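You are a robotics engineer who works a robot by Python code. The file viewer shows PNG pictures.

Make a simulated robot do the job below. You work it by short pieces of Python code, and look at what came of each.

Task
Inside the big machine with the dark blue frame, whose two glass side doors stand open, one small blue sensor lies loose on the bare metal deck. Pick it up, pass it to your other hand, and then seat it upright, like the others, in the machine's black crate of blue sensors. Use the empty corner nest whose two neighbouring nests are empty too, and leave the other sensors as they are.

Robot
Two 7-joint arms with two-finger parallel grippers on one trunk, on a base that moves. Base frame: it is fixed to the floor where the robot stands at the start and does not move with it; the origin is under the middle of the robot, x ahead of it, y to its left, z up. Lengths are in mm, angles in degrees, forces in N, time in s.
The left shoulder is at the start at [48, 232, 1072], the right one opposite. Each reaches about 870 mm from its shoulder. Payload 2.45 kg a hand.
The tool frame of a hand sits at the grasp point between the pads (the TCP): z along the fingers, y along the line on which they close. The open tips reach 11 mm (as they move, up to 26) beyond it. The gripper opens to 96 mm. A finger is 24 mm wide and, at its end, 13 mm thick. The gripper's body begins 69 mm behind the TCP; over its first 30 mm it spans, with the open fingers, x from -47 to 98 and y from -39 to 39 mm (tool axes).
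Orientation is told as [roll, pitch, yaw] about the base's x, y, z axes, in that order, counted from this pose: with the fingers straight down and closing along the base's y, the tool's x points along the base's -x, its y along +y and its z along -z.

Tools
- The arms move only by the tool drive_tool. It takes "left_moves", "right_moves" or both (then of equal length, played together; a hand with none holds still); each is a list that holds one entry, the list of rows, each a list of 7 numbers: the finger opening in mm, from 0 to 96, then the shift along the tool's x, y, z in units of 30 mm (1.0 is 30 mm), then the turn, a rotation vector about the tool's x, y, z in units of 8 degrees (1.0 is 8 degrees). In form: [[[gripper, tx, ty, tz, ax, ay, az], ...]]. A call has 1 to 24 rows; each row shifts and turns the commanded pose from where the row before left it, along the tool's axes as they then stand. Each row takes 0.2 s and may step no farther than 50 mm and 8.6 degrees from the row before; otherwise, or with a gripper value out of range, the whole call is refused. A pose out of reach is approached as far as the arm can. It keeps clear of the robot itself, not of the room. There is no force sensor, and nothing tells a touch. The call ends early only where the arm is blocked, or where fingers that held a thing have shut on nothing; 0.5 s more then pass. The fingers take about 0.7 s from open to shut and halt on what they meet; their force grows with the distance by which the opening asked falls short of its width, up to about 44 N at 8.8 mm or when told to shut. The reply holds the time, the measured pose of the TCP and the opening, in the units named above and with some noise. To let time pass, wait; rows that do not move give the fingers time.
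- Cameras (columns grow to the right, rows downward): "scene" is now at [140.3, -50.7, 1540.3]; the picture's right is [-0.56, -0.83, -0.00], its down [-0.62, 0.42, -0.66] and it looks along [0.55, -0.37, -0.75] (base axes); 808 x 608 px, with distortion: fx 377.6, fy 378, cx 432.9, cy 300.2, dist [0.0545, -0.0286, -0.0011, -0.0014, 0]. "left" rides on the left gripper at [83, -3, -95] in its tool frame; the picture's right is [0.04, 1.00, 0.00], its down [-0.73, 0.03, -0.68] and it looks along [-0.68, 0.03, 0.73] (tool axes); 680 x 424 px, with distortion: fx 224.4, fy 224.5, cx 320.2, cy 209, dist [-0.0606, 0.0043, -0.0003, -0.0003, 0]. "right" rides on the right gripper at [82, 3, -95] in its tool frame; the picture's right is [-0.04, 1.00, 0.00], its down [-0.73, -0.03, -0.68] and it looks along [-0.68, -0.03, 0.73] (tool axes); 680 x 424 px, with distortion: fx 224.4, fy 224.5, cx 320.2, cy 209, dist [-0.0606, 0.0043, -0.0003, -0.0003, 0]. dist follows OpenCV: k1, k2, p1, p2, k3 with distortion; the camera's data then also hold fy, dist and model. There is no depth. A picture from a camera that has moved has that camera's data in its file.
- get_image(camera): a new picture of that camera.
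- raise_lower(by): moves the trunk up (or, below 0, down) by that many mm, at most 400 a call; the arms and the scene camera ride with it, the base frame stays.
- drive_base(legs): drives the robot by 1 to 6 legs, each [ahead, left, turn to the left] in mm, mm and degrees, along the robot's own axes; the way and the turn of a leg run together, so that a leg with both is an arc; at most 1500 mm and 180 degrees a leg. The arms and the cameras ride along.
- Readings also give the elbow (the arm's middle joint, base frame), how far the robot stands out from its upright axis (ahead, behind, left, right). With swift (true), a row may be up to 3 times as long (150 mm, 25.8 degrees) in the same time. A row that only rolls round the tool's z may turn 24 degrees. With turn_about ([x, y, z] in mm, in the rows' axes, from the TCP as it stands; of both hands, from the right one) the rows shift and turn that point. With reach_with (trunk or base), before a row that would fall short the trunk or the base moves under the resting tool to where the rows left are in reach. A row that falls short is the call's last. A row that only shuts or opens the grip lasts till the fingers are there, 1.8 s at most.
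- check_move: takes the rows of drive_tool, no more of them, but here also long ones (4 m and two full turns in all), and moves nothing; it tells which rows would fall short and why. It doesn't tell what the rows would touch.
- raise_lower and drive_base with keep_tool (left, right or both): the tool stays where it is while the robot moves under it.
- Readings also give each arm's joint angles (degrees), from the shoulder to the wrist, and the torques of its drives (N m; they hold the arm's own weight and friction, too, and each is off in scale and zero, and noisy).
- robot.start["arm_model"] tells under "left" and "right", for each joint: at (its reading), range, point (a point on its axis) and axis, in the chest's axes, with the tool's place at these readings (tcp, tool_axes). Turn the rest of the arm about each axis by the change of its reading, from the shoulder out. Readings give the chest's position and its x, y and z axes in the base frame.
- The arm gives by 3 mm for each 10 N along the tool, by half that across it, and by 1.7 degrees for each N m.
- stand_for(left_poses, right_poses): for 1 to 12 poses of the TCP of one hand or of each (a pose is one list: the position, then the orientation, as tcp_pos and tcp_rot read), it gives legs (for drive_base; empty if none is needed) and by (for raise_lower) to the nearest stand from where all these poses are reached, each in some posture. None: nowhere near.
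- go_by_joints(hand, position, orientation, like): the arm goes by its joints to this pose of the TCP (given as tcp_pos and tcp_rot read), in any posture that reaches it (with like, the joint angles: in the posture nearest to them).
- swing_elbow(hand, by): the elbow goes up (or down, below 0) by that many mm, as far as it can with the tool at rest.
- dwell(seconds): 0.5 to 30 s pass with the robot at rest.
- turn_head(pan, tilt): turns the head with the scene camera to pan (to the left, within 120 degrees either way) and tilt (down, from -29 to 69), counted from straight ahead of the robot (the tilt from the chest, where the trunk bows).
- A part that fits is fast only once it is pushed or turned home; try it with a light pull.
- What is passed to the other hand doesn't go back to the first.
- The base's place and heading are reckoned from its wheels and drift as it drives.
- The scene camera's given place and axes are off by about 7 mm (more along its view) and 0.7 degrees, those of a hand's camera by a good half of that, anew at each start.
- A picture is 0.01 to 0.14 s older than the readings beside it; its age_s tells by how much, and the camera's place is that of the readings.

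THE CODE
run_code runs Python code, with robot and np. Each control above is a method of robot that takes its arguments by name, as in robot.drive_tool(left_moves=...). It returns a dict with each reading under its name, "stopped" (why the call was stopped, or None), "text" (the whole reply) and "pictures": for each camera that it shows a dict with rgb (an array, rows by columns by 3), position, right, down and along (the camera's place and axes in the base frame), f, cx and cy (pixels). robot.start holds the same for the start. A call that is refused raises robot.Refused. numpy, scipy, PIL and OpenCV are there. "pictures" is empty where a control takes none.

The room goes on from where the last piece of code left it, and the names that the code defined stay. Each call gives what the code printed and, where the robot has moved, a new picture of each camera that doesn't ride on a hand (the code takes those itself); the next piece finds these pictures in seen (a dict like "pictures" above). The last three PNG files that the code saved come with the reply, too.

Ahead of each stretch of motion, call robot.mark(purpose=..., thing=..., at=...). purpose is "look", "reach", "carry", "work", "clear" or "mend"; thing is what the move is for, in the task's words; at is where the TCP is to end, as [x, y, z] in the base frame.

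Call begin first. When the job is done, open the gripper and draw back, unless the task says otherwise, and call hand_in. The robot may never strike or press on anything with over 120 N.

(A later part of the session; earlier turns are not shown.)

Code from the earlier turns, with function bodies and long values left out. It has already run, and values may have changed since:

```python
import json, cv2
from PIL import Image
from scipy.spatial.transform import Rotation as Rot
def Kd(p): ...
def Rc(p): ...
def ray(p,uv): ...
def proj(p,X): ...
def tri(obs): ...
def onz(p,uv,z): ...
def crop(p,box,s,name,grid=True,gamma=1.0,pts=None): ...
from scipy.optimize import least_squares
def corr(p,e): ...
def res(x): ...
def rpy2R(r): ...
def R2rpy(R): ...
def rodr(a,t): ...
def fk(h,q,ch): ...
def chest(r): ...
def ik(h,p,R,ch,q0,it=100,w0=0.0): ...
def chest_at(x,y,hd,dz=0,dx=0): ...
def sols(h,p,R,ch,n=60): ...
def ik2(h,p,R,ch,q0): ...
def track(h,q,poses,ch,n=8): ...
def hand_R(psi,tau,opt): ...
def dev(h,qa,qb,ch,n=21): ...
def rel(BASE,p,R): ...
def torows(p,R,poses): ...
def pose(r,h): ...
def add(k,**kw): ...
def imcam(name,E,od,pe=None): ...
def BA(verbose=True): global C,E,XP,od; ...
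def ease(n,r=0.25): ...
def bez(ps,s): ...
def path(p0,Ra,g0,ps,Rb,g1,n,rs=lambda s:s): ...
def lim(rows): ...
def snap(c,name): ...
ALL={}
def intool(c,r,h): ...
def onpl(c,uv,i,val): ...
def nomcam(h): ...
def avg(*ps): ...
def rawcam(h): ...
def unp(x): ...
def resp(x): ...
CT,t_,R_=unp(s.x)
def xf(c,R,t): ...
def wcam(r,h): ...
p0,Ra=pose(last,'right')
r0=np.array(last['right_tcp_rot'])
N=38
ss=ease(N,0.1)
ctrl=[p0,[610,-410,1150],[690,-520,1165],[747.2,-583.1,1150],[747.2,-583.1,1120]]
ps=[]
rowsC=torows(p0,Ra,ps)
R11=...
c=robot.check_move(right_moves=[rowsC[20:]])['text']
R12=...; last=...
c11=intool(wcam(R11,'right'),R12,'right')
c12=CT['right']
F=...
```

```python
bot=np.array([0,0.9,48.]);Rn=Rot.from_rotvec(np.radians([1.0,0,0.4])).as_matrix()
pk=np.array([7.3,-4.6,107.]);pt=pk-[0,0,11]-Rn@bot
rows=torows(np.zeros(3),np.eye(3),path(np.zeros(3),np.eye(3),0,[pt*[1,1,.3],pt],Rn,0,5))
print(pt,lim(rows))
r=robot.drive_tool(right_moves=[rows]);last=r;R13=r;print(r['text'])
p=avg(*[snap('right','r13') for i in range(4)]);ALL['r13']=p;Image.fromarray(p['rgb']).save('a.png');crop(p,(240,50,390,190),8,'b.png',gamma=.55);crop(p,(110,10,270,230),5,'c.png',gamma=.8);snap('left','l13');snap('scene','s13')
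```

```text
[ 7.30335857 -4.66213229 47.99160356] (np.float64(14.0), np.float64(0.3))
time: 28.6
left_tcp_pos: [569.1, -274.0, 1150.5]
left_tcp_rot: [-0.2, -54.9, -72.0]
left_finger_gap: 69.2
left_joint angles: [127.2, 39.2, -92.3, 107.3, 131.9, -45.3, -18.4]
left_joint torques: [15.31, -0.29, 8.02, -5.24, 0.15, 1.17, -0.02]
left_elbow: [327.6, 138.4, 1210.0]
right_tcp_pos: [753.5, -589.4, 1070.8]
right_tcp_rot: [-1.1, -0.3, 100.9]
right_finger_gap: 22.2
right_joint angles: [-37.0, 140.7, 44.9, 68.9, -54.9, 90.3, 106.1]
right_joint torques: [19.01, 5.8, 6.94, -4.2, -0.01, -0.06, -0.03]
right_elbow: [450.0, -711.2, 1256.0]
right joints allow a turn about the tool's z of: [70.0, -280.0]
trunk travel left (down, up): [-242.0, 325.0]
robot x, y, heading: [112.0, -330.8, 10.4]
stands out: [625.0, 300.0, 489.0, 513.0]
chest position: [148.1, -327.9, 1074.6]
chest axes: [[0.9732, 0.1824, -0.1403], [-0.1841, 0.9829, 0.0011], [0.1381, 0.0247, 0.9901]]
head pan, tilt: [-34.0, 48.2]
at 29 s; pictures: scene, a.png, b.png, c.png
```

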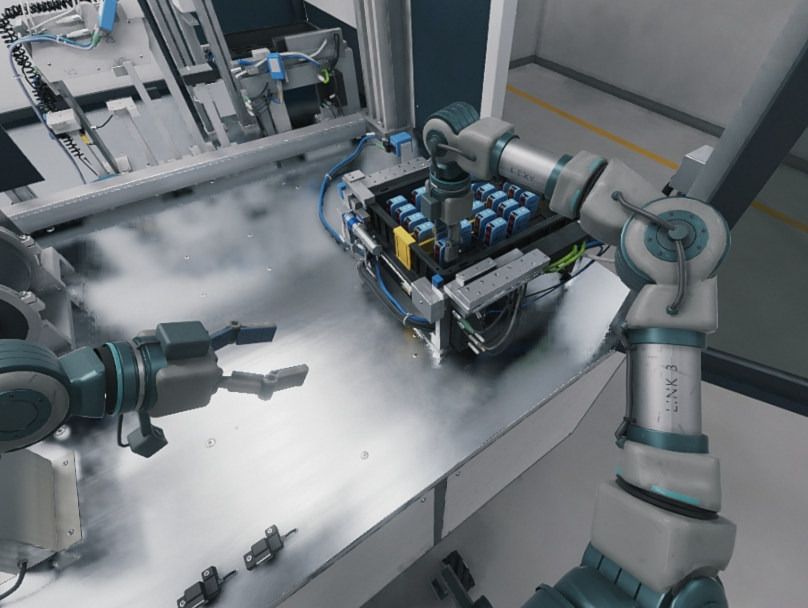

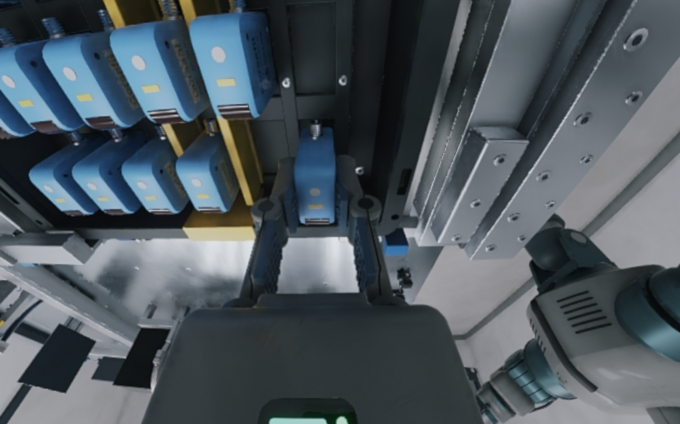

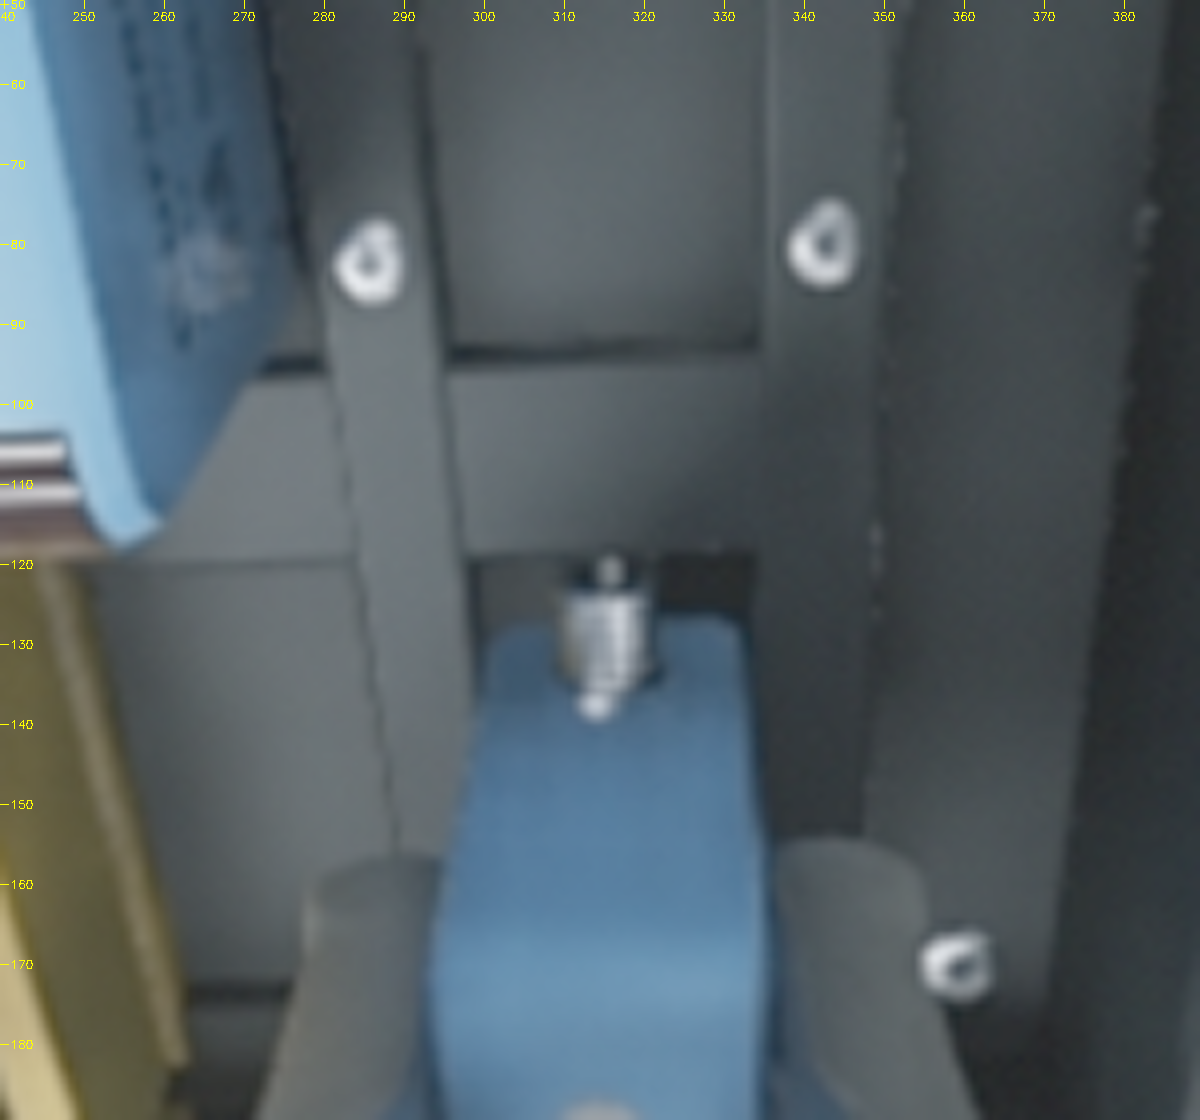

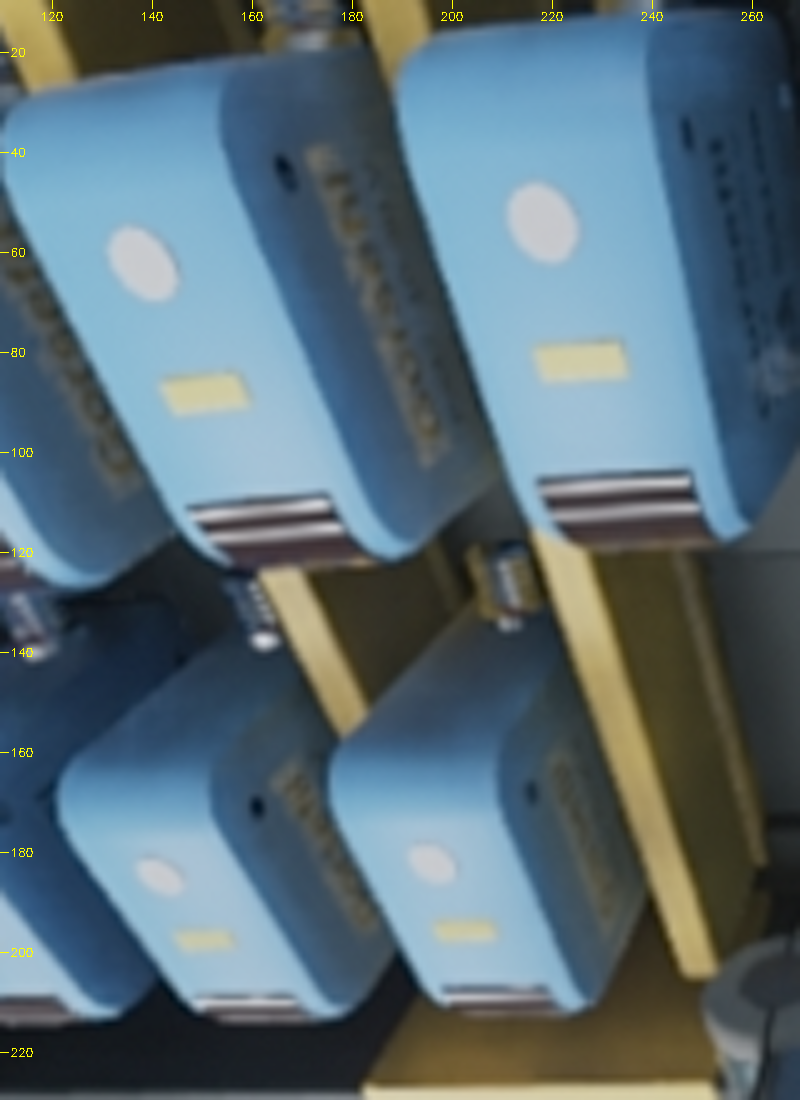

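```python
def cent(p,uv,rad):
    im=p['rgb'].astype(float);x0,y0=int(round(uv[0]-rad[0])),int(round(uv[1]-rad[1]))
    w=im[y0:y0+2*rad[1]+1,x0:x0+2*rad[0]+1];f=w[...,0]/(w[...,2]+1)
    f=cv2.resize(f,None,fx=8,fy=8,interpolation=cv2.INTER_CUBIC);c=f[f.shape[0]//2,f.shape[1]//2];bg=np.median(np.r_[f[0],f[-1],f[:,0],f[:,-1]])
    n,lab=cv2.connectedComponents((f>(c+bg)/2).astype(np.uint8));ys,xs=np.nonzero(lab==lab[f.shape[0]//2,f.shape[1]//2])
    return np.array([x0+(xs.mean()+.5)/8-.5,y0+(ys.mean()+.5)/8-.5])
c12=intool(wcam(R12,'right'),R13,'right');c13=CT['right']
G={'k14':((237.7,28.4),(218,54),(11,11)),'y14':((242.2,50),(225.7,81.7),(13,7)),'k13':((177,34),(138,62),(11,11)),'y13':((184,55),(150.5,88.2),(13,7)),
'k03':((213,136.7),(196,182.2),(8,6)),'y03':((217.5,149.4),(202.5,195.5),(9,5)),'k02':((167,140),(141.6,184.6),(8,6)),'y02':((173.3,152.3),(150.3,197.5),(9,5))}
G13={}
for k,(a,b,rad) in G.items():
    a=cent(ALL['r12'],a,rad);b=cent(ALL['r13'],b,rad);G13[k]=b;print(k,a.round(1),b.round(1),tri([(c12,a),(c13,b)]))
hk,hy=cent(ALL['r13'],(314.3,191.5),(8,7)),cent(ALL['r13'],(315.4,206),(10,5));print(hk,hy,cent(ALL['r10'],(314.3,191.5),(8,7)))
for zz in(-8,-6,-4):print(onpl(c13,hk,2,zz),onpl(c13,hy,2,zz))
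for k,(a,b) in {'pin14':((285.3,58.7),(285.8,82)),'pin15':((330.8,56.7),(342.6,79.8)),'bf':((294.7,90.6),(297.6,118.9)),'bn':((325.8,89.4),(334,118)),'p04':((283.7,91),(284,119.6))}.items():print(k,tri([(c12,a),(c13,b)]))
for zz in(56,58,60):print(zz,[onpl(c13,uv,2,zz)[:2].tolist() for uv in [(297.6,118.9),(334,118),(295.3,95),(334.7,93.3),(292,58),(335.3,58),(270,174.7)]])
print([onpl(c13,uv,2,zz) for zz in(46,48) for uv in[(300.8,127.6),(332.3,126.2)]])
```

```text
k14 [237.7  28.3] [218.1  54.2] (array([ 70. , -35.3,   5.8]), [0.3, 0.3])
y14 [242.1  49.9] [225.8  81.8] (array([ 59.5, -35.9,   7.7]), [0.4, 0.4])
k13 [176.8  34. ] [138.3  62.4] (array([ 69.8, -70.8,   7.3]), [0.3, 0.3])
y13 [184.2  54.6] [150.6  88.1] (array([ 59.5, -70.8,   7.9]), [0.3, 0.3])
k03 [213.1 136.8] [196.1 182.2] (array([  6.4, -71.7,  10.4]), [0.4, 0.4])
y03 [217.6 149.4] [202.5 195.6] (array([ -3.9, -71.8,  10.5]), [0.5, 0.5])
k02 [167.5 140. ] [141.9 184.8] (array([   6.1, -107.7,   10.9]), [0.4, 0.4])
y02 [173.7 152.2] [150.6 197.5] (array([  -4.3, -107.7,   11.1]), [0.4, 0.4])
[314.62512799 191.51195961] [315.48681973 206.07329932] [314.51661539 191.55753715]
[10.6 -0.4 -8. ] [ 0.7 -0.5 -8. ]
[ 9.  -0.5 -6. ] [-1.1 -0.6 -6. ]
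[ 7.5 -0.6 -4. ] [-2.9 -0.7 -4. ]
pin14 (array([ 46.5, -17.6,  62.5]), [0.4, 0.4])
pin15 (array([45.9, 19.3, 65.4]), [0.3, 0.3])
bf (array([ 21.7, -12.6,  63.5]), [0.4, 0.4])
bn (array([21.5, 14.1, 63.3]), [0.9, 0.9])
p04 (array([ 22.6, -21.9,  60.9]), [0.5, 0.5])
56 [[24.5, -12.1], [24.1, 12.8], [40.0, -12.0], [40.0, 13.3], [60.8, -11.8], [59.8, 13.7], [-19.9, -39.4]]
58 [[23.8, -12.3], [23.4, 13.0], [39.5, -12.3], [39.5, 13.4], [60.5, -12.0], [59.5, 13.8], [-21.2, -40.0]]
60 [[23.1, -12.6], [22.6, 13.1], [39.0, -12.5], [39.0, 13.5], [60.3, -12.2], [59.2, 13.9], [-22.5, -40.6]]
[array([22.3, -9.5, 46. ]), array([22.4, 11.2, 46. ]), array([21.5, -9.7, 48. ]), array([21.6, 11.3, 48. ])]
at 29 s; pictures: none, as the robot has not moved
```

```python
def gridfit(p,c,z0,cells,verbose=True):
    obs=[];mod=[]
    for (i,j) in cells:
        for m,dx in(('k',0),('y',-10.3)):
            X=np.array([z0[0]+62.3*i+dx,z0[1]-36*(5-j),z0[2]]);uv=proj(c,X)[0]
            sc=np.linalg.norm(proj(c,X+[0,1,0])[0]-uv);sv=abs((proj(c,X+[1,0,0])[0]-uv)[1])
            rad=(int(6.5*sc+1),int(4*sv+1)) if m=='y' else (int(6*sc+1),int(5.5*sv+1))
            if uv[0]<rad[0]+3 or uv[1]<rad[1]+3:continue
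            try:u2=cent(p,uv,rad);u2=cent(p,u2,rad)
            except Exception: continue
            if np.linalg.norm(u2-uv)<6:obs.append(u2);mod.append((i,j,dx))
    obs=np.array(obs);mod=np.array(mod)
    def f(x):
        X=np.c_[x[6]*mod[:,0]+mod[:,2]*x[7],-36*(5-mod[:,1]),0*mod[:,0]]
        return (proj(c,Rot.from_rotvec(np.radians(x[3:6])).apply(X)+x[:3])-obs).ravel()
    s=least_squares(f,np.r_[z0,0,0,0,62,1],loss='soft_l1',f_scale=.3)
    print(len(obs),s.x.round(2),np.abs(s.fun).round(1));return s.x
cells=[(0,0),(0,1),(0,2),(0,3),(1,0),(1,1),(1,2),(1,3),(1,4)]
gridfit(ALL['r13'],CT['right'],[7,0.3,10],cells);gridfit(ALL['r12'],CT['right'],[14.7,-4.5,57],cells)
```

```text
15 [ 6.68 -0.67  9.32 -1.25  0.48 -0.22 63.33  1.02] [0.2 0.  0.1 0.1 0.6 0.2 0.1 0.4 0.2 0.7 0.  0.4 0.5 0.  0.1 0.1 0.2 0.6 0.3 1.4 0.5 1.3 0.5 0.2 0.1 0.2 0.2 0.1 0.1 0. ]
18 [13.16 -5.15 59.49 -0.07  0.63  0.24 63.5   1.03] [0.1 0.1 0.1 0.2 0.5 0.2 0.2 0.3 0.1 0.6 0.  0.4 0.3 0.1 0.1 0.1 0.1 0.2 0.1 0.  0.3 0.4 0.  0.4 0.3 1.3 0.5 1.  0.2 0.1 0.2 0.2 0.2 0.1 0.2 0. ]
at 29 s; pictures: none, as the robot has not moved
```

```python
rows=[[0.,-0.6/30,-0.4/30,5/30,0,0,0],[0.,0,0,5/30,0,0,0],[0.,0,0,3.5/30,0,0,0],[0.,0,0,2.5/30,0,0,0]]
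robot.mark(purpose='carry',thing='small blue sensor into the empty corner nest',at=[753,-589,1056])
r=robot.drive_tool(right_moves=[rows]);last=r;R14=r;print(r['text'])
p=avg(*[snap('right','r14') for i in range(4)]);ALL['r14']=p;crop(p,(240,90,390,230),8,'a.png',gamma=.55);crop(snap('left','l14'),(320,115,430,195),10,'b.png');crop(snap('scene','s14'),(405,195,515,285),10,'c.png',gamma=.7)
gridfit(p,CT['right'],[7,0,-5],cells);print(cent(p,(314.3,191.5),(8,7)),cent(p,(315.4,206),(10,5)))
```

```text
time: 29.9
left_tcp_pos: [568.6, -273.8, 1150.4]
left_tcp_rot: [-0.1, -55.0, -72.1]
left_finger_gap: 69.2
left_joint angles: [127.2, 39.2, -92.3, 107.3, 131.9, -45.3, -18.5]
left_joint torques: [15.0, -0.49, 8.12, -5.58, 0.07, 1.25, -0.04]
left_elbow: [327.6, 138.4, 1210.0]
right_tcp_pos: [753.4, -586.9, 1058.3]
right_tcp_rot: [-1.1, -0.2, 100.9]
right_finger_gap: 22.2
right_joint angles: [-37.7, 140.4, 44.3, 70.0, -55.2, 88.7, 106.4]
right_joint torques: [16.69, 6.18, 5.79, -3.8, -0.15, -0.13, 0.0]
right_elbow: [452.7, -711.0, 1252.0]
right joints allow a turn about the tool's z of: [70.0, -280.0]
trunk travel left (down, up): [-242.0, 325.0]
robot x, y, heading: [112.0, -330.8, 10.4]
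stands out: [626.0, 301.0, 490.0, 514.0]
chest position: [146.6, -327.9, 1073.2]
chest axes: [[0.9733, 0.1824, -0.1395], [-0.1841, 0.9829, 0.0006], [0.1372, 0.0251, 0.9902]]
head pan, tilt: [-34.0, 48.2]
8 [ 1.98 -3.81  8.51  3.87  1.91  0.67 67.04  1.07] [0.3 1.5 4.5 2.8 0.1 0.1 0.  0.1 0.1 0.1 0.4 0.3 0.4 0.2 0.1 0.4]
[314.68668491 191.51752445] [315.51546392 206.08393471]
at 30 s; pictures: scene, a.png, b.png, c.png
```

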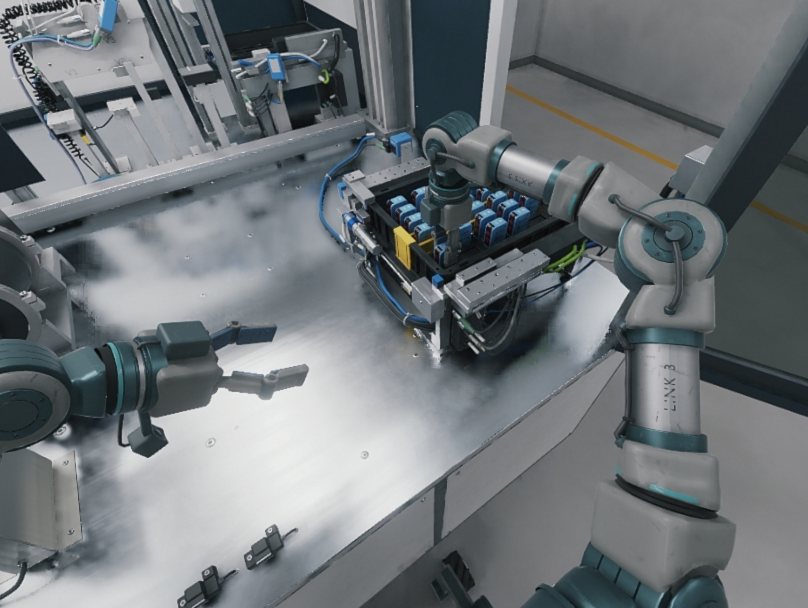

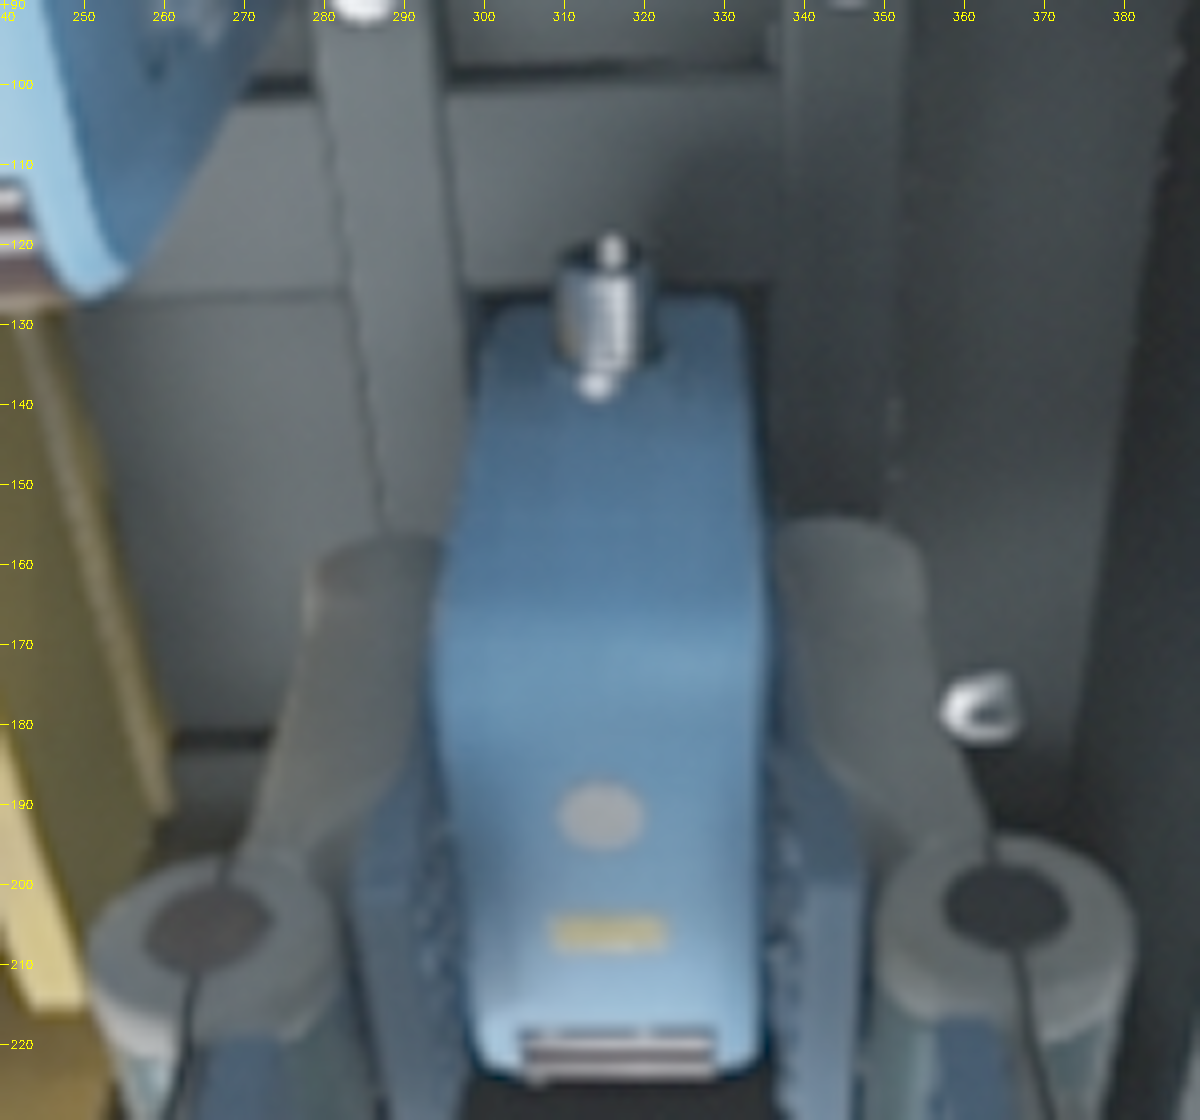

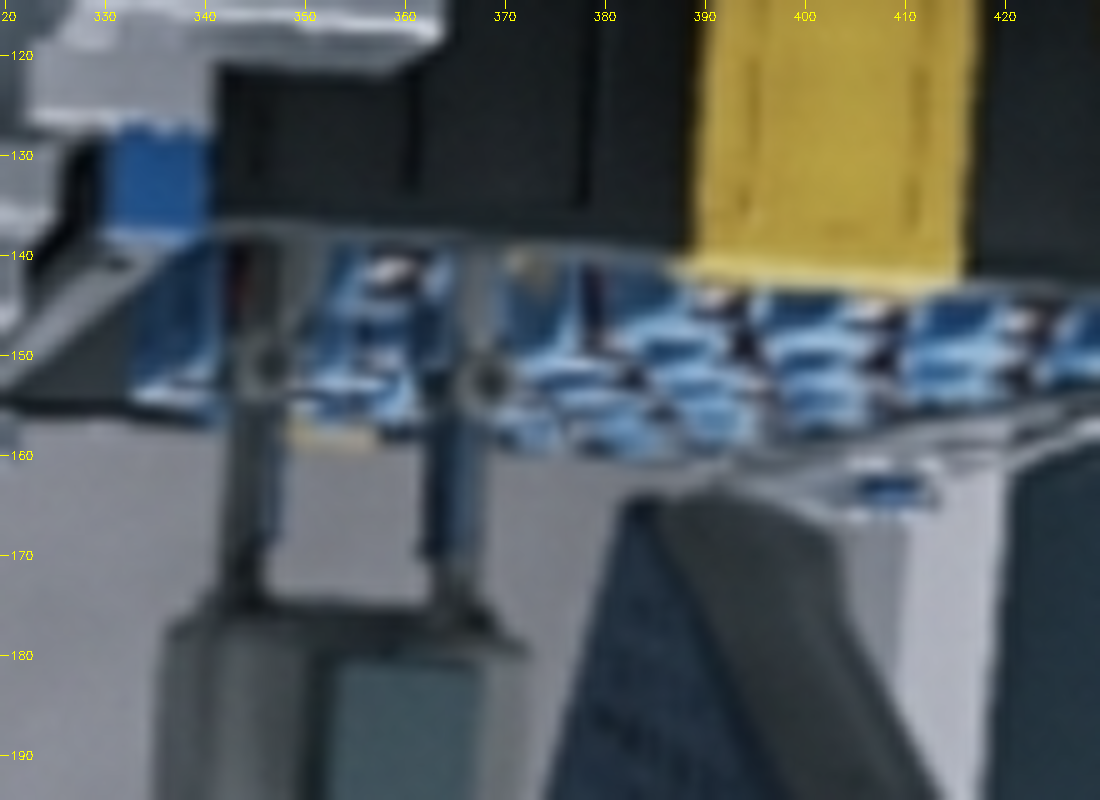

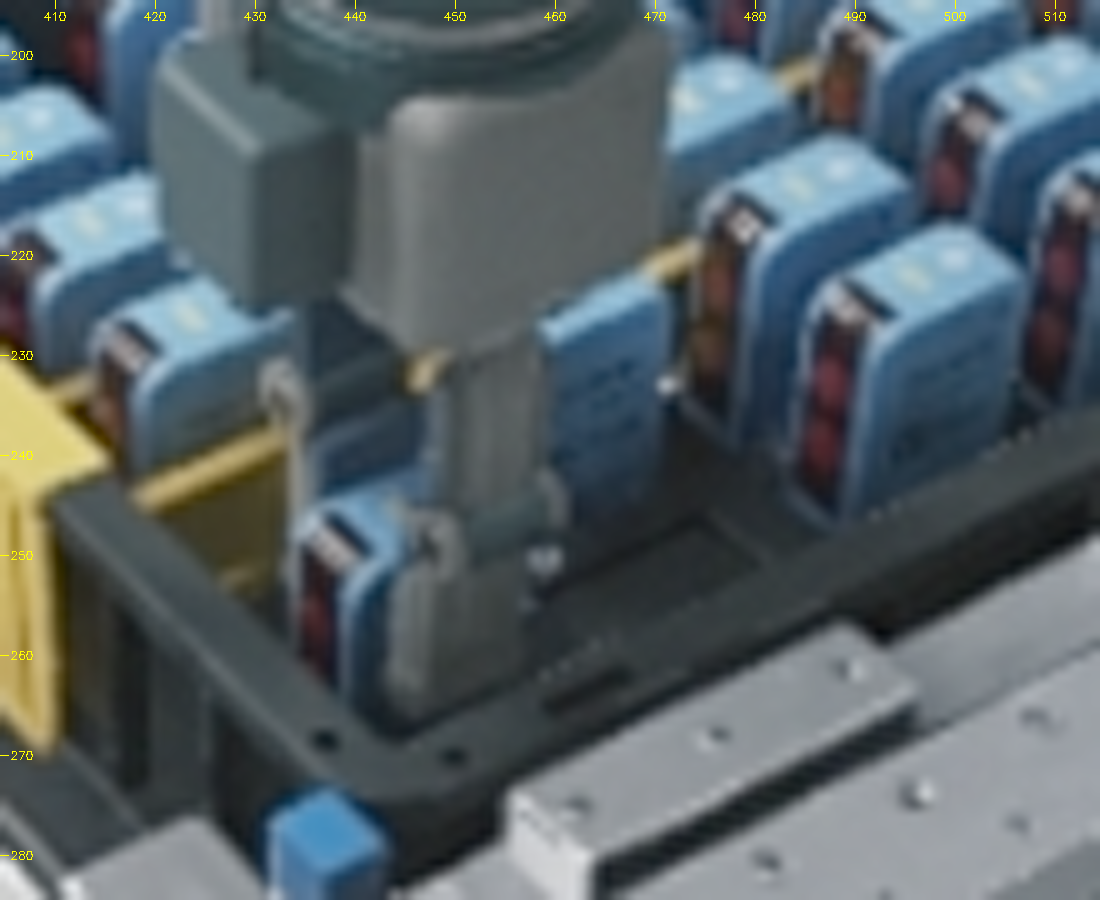

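```python
g13=gridfit(ALL['r13'],CT['right'],[6.7,-0.7,11],cells)
g14=gridfit(ALL['r14'],CT['right'],[7,-0.5,-1],cells)
c=CT['right']
for zz in(44,46,48,50):print(zz,[onpl(c,uv,2,zz)[:2].tolist() for uv in [(297.4,125.7),(335.6,124.7),(295,101),(337,99.2),(265,183),(283.3,126.2)]])
print(ALL['r13']['position'],ALL['r14']['position'])
crop(ALL['r14'],(10,130,350,250),4,'a.png',gamma=.8)
p=avg(*[snap('left','l14') for i in range(5)]);crop(p,(340,130,450,165),13,'b.png')
```

```text
15 [ 6.67 -0.68  9.33 -1.25  0.48 -0.22 63.33  1.02] [0.2 0.  0.1 0.1 0.6 0.2 0.1 0.4 0.3 0.7 0.  0.4 0.5 0.  0.1 0.1 0.2 0.6 0.3 1.4 0.5 1.3 0.5 0.2 0.1 0.2 0.2 0.1 0.1 0. ]
14 [ 8.49  1.01 -4.61 -1.66  0.08 -0.63 62.18  1.02] [0.4 0.1 0.1 0.3 0.5 0.2 0.5 0.5 0.5 0.7 0.4 0.5 0.6 0.3 0.4 0.1 0.1 0.4 0.5 0.4 0.4 0.7 0.3 0.8 0.3 0.1 0.3 0. ]
44 [[24.5, -11.4], [24.1, 13.2], [39.8, -11.3], [39.8, 14.0], [-19.5, -41.3], [24.6, -20.6]]
46 [[23.7, -11.6], [23.3, 13.4], [39.2, -11.5], [39.2, 14.1], [-20.9, -42.0], [23.8, -20.9]]
48 [[22.9, -11.9], [22.5, 13.5], [38.6, -11.7], [38.6, 14.3], [-22.3, -42.6], [23.0, -21.3]]
50 [[22.1, -12.1], [21.7, 13.6], [38.1, -12.0], [38.1, 14.4], [-23.7, -43.3], [22.2, -21.6]]
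[ 763.6 -670.8 1164.8] [ 763.9 -671.1 1153.6]
at 30 s; pictures: a.png, b.png
```

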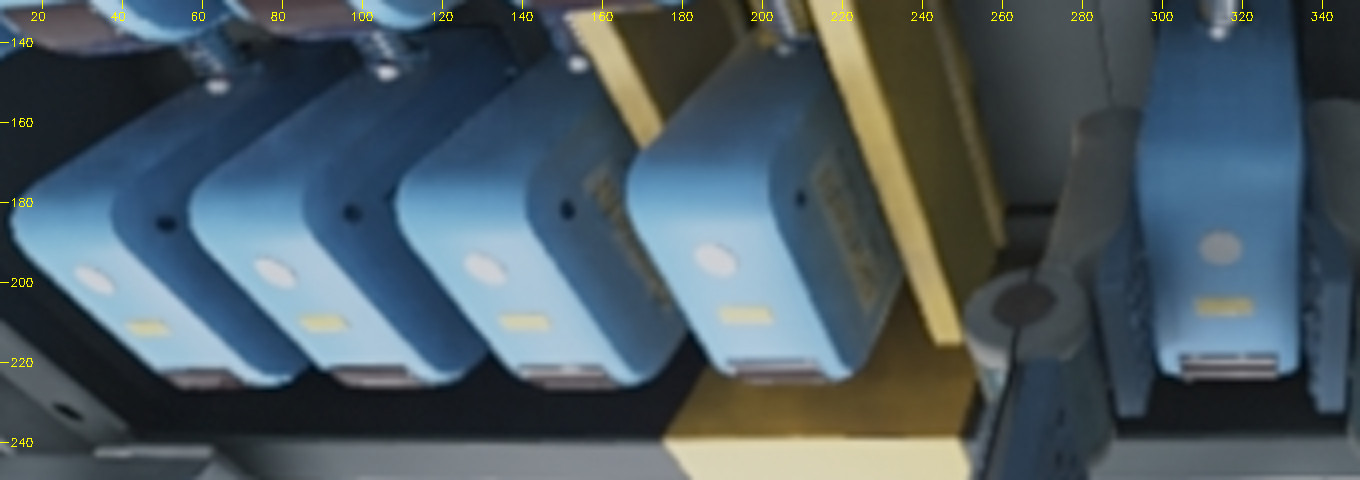

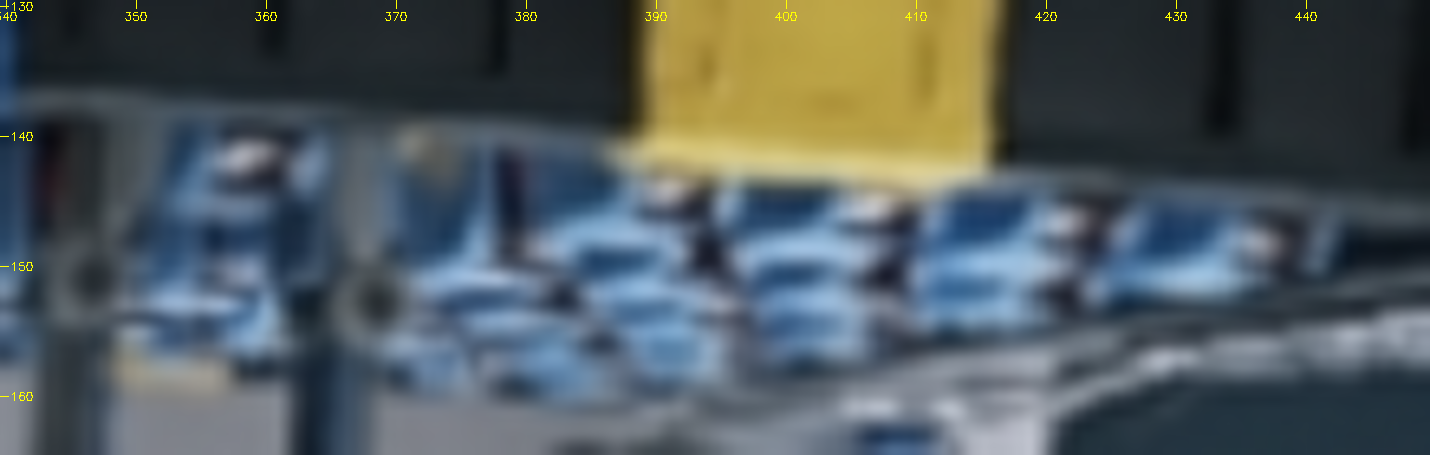

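```python
robot.mark(purpose='work',thing='small blue sensor (press it home in the nest)',at=[753,-588,1057])
r=robot.drive_tool(right_moves=[[[0.,0,0,3/30,0,0,0]]]);last=r;R15=r;print(r['right_tcp_pos'],r['right_tcp_rot'],r['right_joint torques'],r['right_finger_gap'],r['stopped'])
p=avg(*[snap('right','r15') for i in range(4)]);ALL['r15']=p;crop(p,(240,90,390,230),8,'a.png',gamma=.55)
gridfit(p,CT['right'],[7,-0.5,-1],cells);print(cent(p,(314.3,191.5),(8,7)),cent(p,(315.4,206),(10,5)))
for q in(ALL['r14'],p):print(cent(q,(188.3,194.3),(8,7)),cent(q,(131,196.4),(8,7)))
p=avg(*[snap('left','l15') for i in range(5)]);crop(p,(340,130,450,165),13,'b.png')
```

```text
[753.3, -586.8, 1058.2] [-1.3, -0.1, 100.9] [14.48, 5.84, 4.7, -2.6, -0.04, -0.29, 0.03] 22.2 None
14 [ 8.57  1.02 -4.72 -1.74  0.02 -0.65 62.17  1.01] [0.5 0.  0.  0.3 0.5 0.2 0.5 0.5 0.5 0.6 0.4 0.5 0.6 0.3 0.3 0.1 0.1 0.4 0.6 0.3 0.4 0.8 0.3 0.8 0.3 0.1 0.3 0. ]
[314.68954248 191.5362395 ] [315.52279361 206.08533654]
[188.47325305 194.4925882 ] [131.0017261  196.79683232]
[188.45261102 194.4443188 ] [130.93225471 196.64746606]
at 30 s; pictures: scene, a.png, b.png
```

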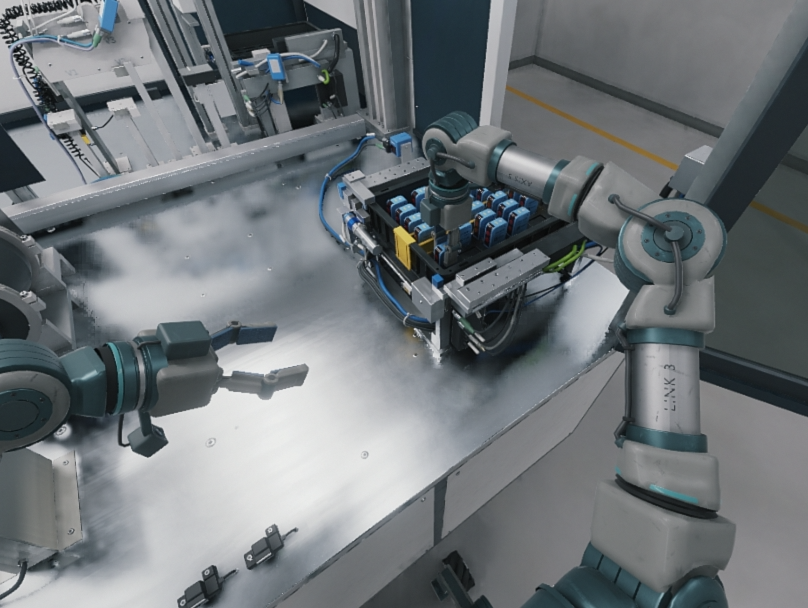

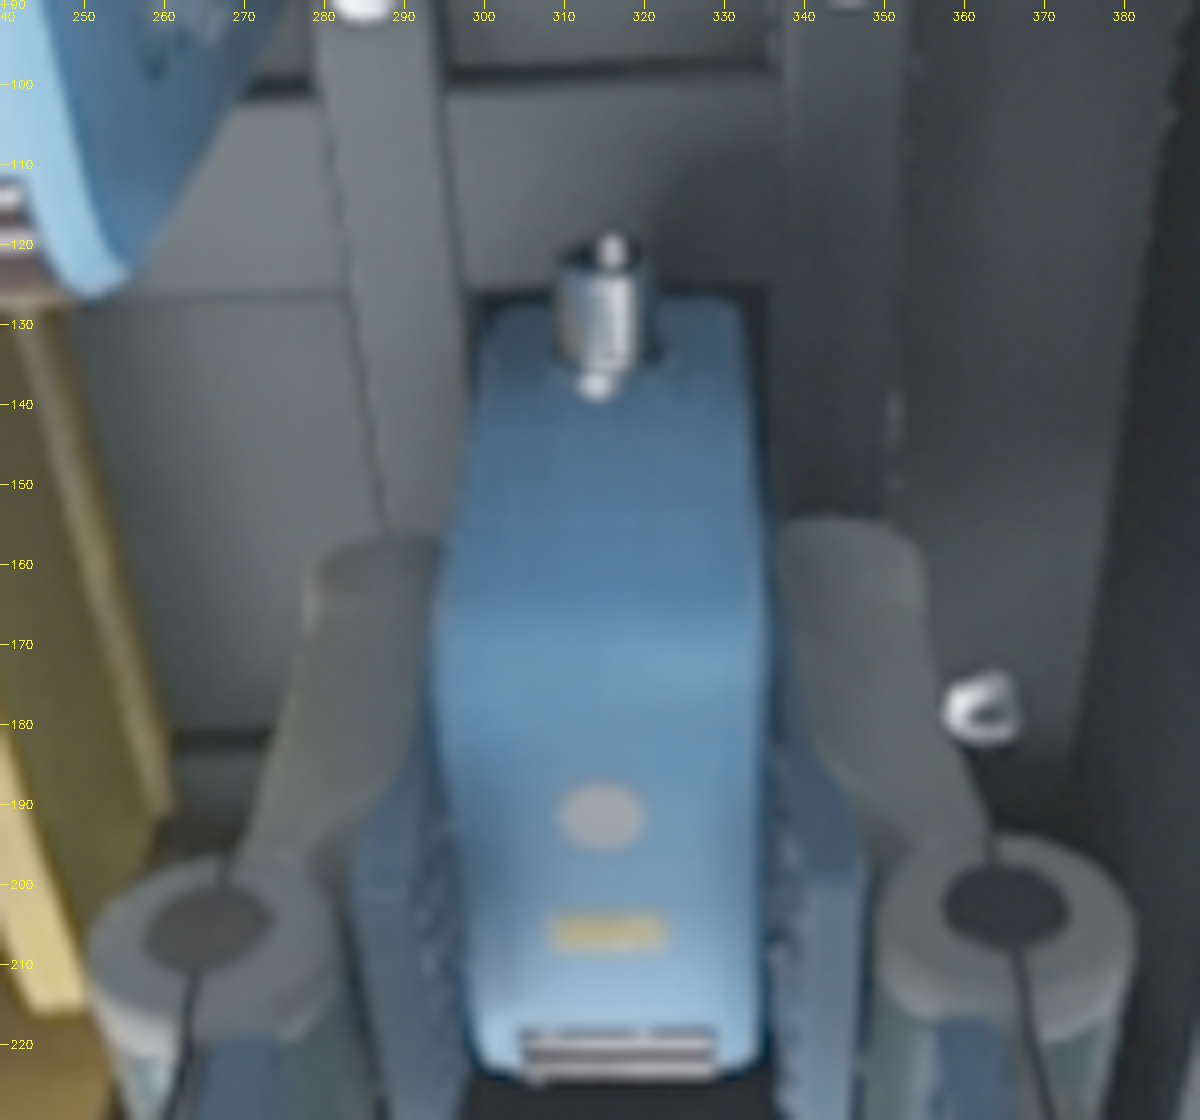

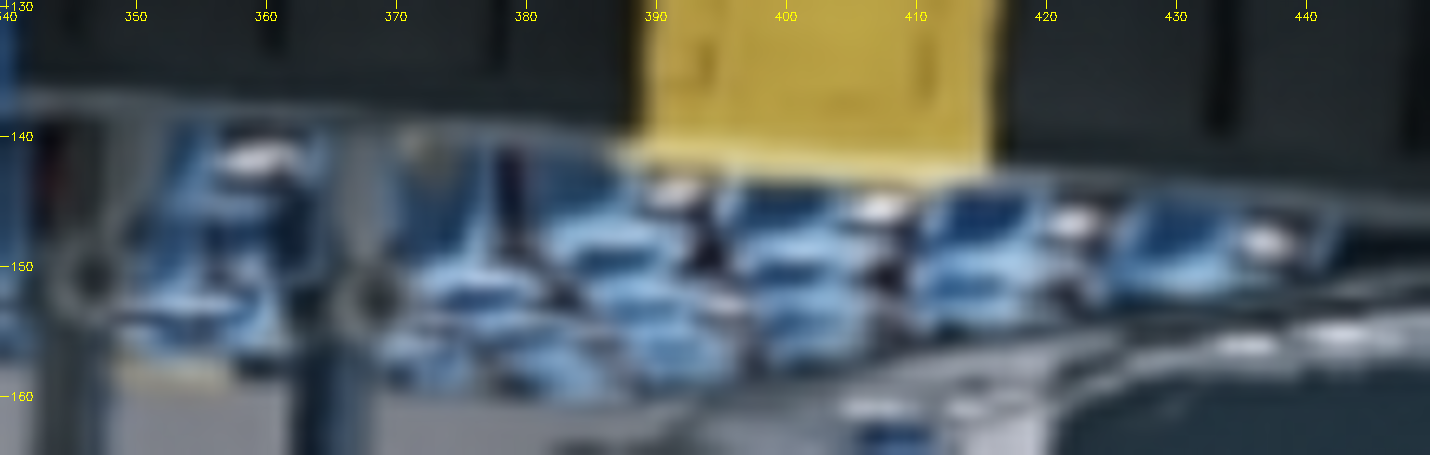

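```python
p0,Ra=pose(last,'right');tgt=p0+[-70,-14,95]
robot.mark(purpose='clear',thing='small blue sensor',at=tgt.round().tolist())
ps=path(p0,Ra,36,[p0+[0,0,55],p0+[0,0,80],p0+[0,0,95],tgt],Ra,36,8)
print([(p-p0).round().tolist() for p,_,_ in ps])
rows=[[36.,0,0,-3/30,0,0,0],[36.,0,0,0,0,0,0]];up=torows(p0,Ra,ps);print(lim(up))
c=robot.check_move(right_moves=[rows+up])['text'];print(c)
if 'every row' in c:
    r=robot.drive_tool(right_moves=[rows]);last=r;print(r['right_tcp_pos'],r['right_finger_gap'],r['stopped'])
    p=snap('right','r16');crop(p,(240,90,390,230),6,'a.png',gamma=.55)
    if r['right_finger_gap']>32:
        r=robot.drive_tool(right_moves=[up]);last=r;print(r['text'])
        p=avg(*[snap('right','r17') for i in range(4)]);ALL['r17']=p;crop(p,(40,0,340,190),4,'b.png',gamma=.6)
        p=avg(*[snap('scene','s17') for i in range(4)]);crop(p,(360,140,600,300),5,'c.png',gamma=.6)
```

```text
[[-0.0, -0.0, 13.0], [-0.0, -0.0, 37.0], [-1.0, -0.0, 58.0], [-4.0, -1.0, 73.0], [-13.0, -3.0, 85.0], [-29.0, -6.0, 92.0], [-55.0, -11.0, 95.0], [-70.0, -14.0, 95.0]]
(np.float64(26.1), np.float64(0.0))
every row is in reach
[754.2, -588.4, 1057.0] 35.5 None
time: 33.0
left_tcp_pos: [567.7, -274.8, 1149.4]
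left_tcp_rot: [-0.3, -55.0, -72.0]
left_finger_gap: 69.2
left_joint angles: [127.0, 39.2, -92.4, 107.3, 131.8, -45.2, -18.6]
left_joint torques: [15.79, -0.31, 8.44, -5.2, 0.14, 1.09, -0.05]
left_elbow: [327.6, 138.4, 1210.0]
right_tcp_pos: [684.3, -602.6, 1153.4]
right_tcp_rot: [-1.3, -0.2, 100.9]
right_finger_gap: 35.5
right_joint angles: [-24.1, 136.0, 46.2, 77.2, -54.2, 99.8, 110.6]
right_joint torques: [15.16, 8.3, 7.26, -4.08, 0.03, 0.02, -0.02]
right_elbow: [399.5, -742.9, 1284.3]
right joints allow a turn about the tool's z of: [70.0, -290.0]
trunk travel left (down, up): [-242.0, 325.0]
robot x, y, heading: [112.0, -330.9, 10.4]
stands out: [556.0, 300.0, 489.0, 535.0]
chest position: [147.4, -328.9, 1073.5]
chest axes: [[0.9734, 0.1826, -0.1386], [-0.1842, 0.9829, 0.0013], [0.1365, 0.0243, 0.9903]]
head pan, tilt: [-34.0, 48.2]
at 33 s; pictures: scene, a.png, b.png, c.png
```

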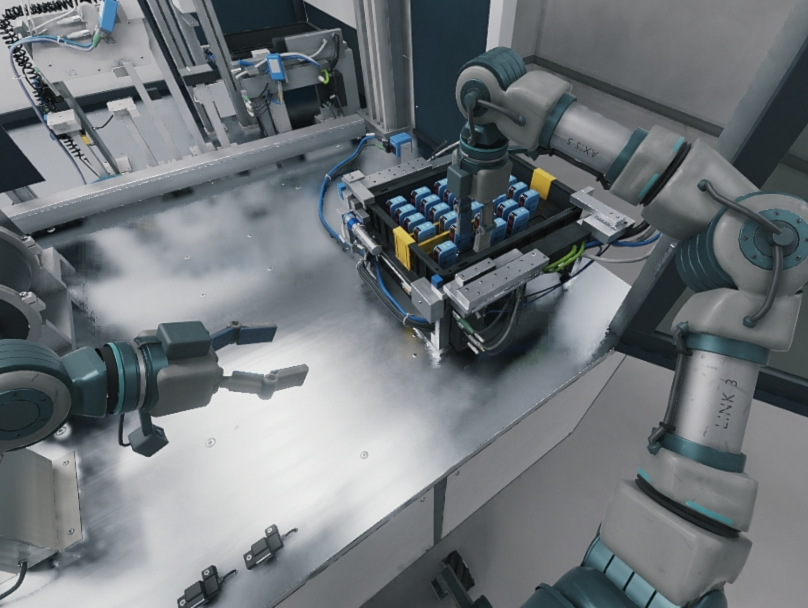

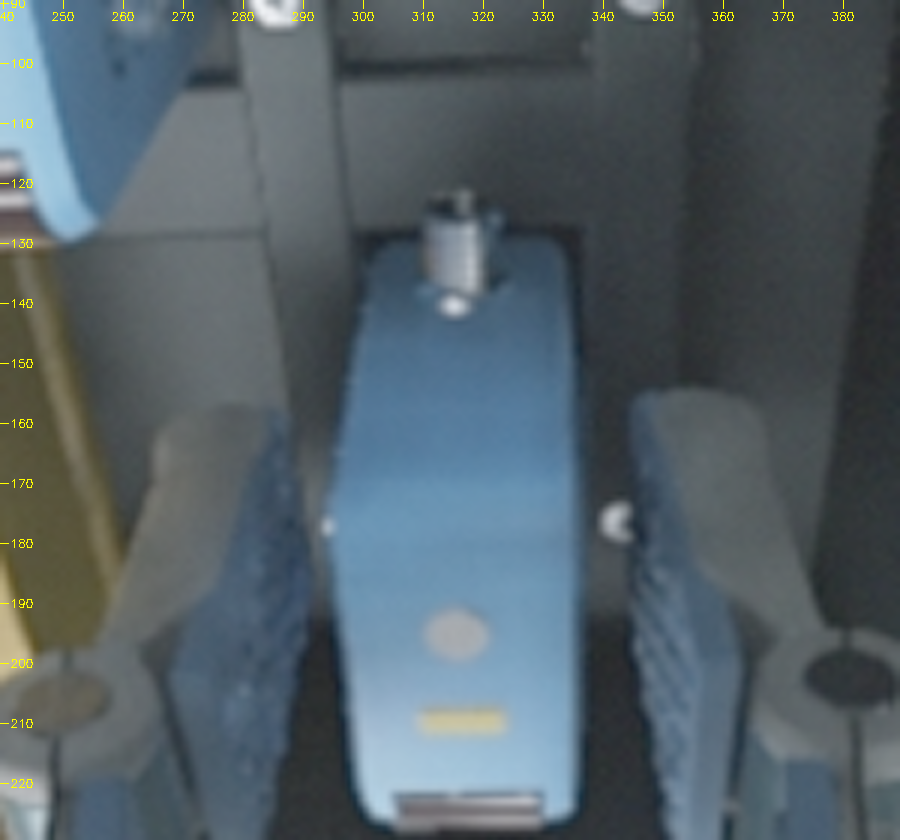

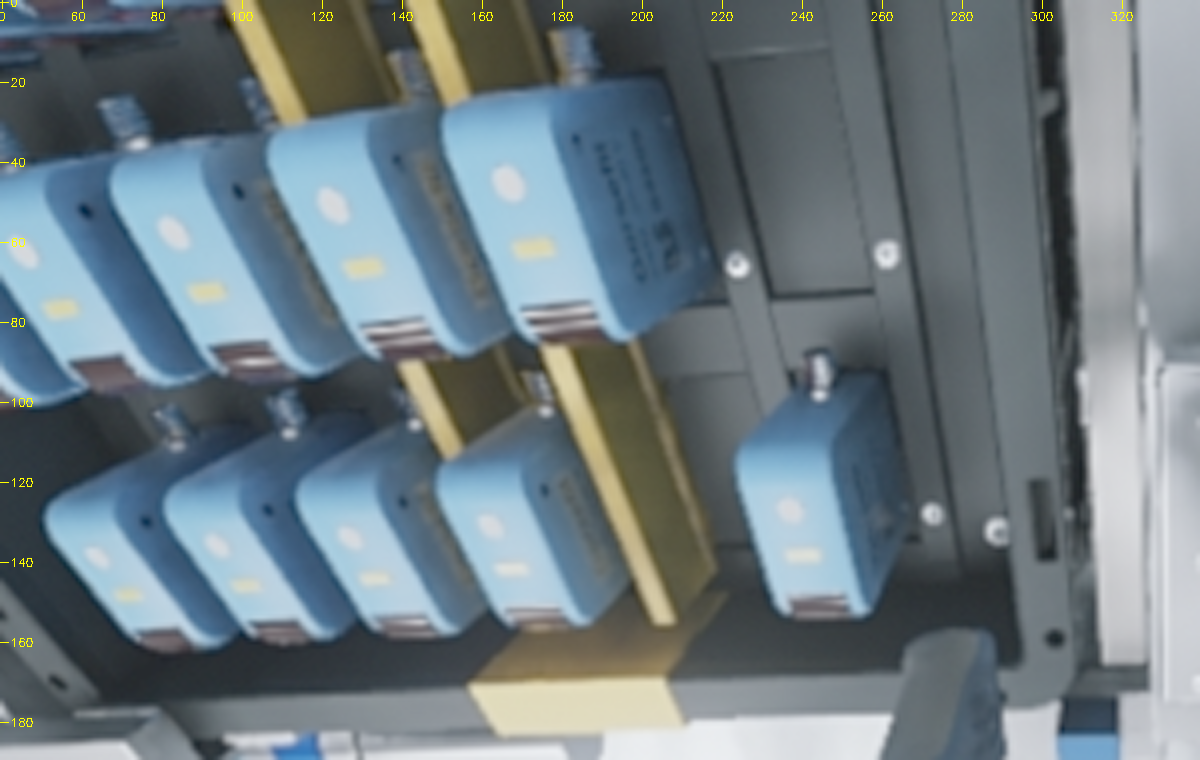

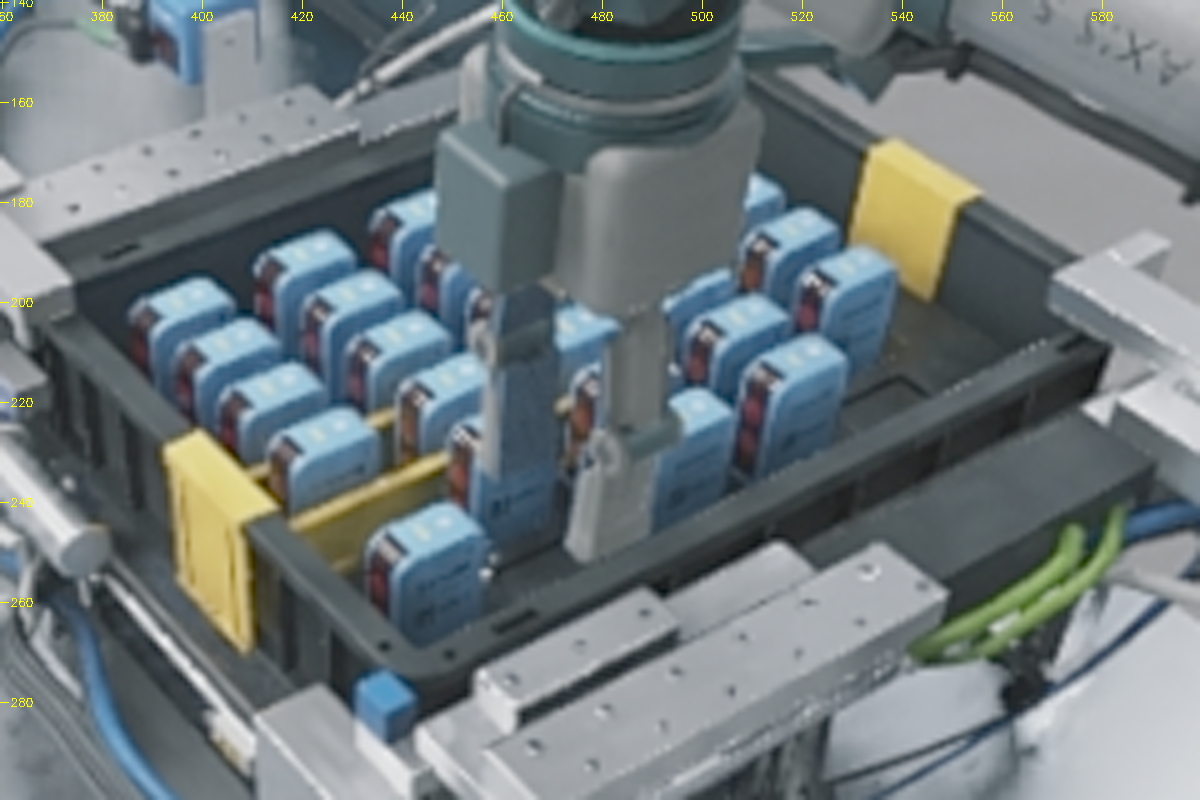

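```python
c=CT['right']
g16=gridfit(ALL['r16'],c,[6.5,0,-3.5],cells);g17=gridfit(ALL['r17'],c,[7,-72,94],cells)
def ingrid(g):
    R=Rot.from_rotvec(np.radians(g[3:6])).as_matrix();return xf(c,R.T,-R.T@g[:3])
print('knob offset from ideal grid place',tri([(ingrid(g16),cent(ALL['r16'],(315.7,195),(8,7))),(ingrid(g17),cent(ALL['r17'],(237,127),(6,6)))]))
```

```text
14 [ 8.05  1.62 -6.95 -1.76 -0.08 -0.66 62.15  1.01] [0.4 0.  0.1 0.3 0.5 0.2 0.5 0.4 0.5 0.7 0.6 0.5 0.6 0.2 0.2 0.  0.1 0.4 0.4 0.3 0.3 0.7 0.2 0.7 0.3 0.1 0.2 0. ]
15 [  4.89 -72.55 100.33   0.04   0.47  -0.05  64.89   1.04] [8.1 0.8 0.2 0.7 0.1 0.8 0.3 0.3 0.  0.1 0.3 0.1 0.3 0.  0.  0.2 0.3 0.3 0.1 1.  0.2 0.9 0.5 0.  0.1 0.1 0.3 0.1 0.  0.1]
knob offset from ideal grid place (array([-2.4, -1.5,  2.5]), [0.5, 0.5])
at 33 s; pictures: none, as the robot has not moved
```

Request:
hand_in()

```text
Handed in.
```

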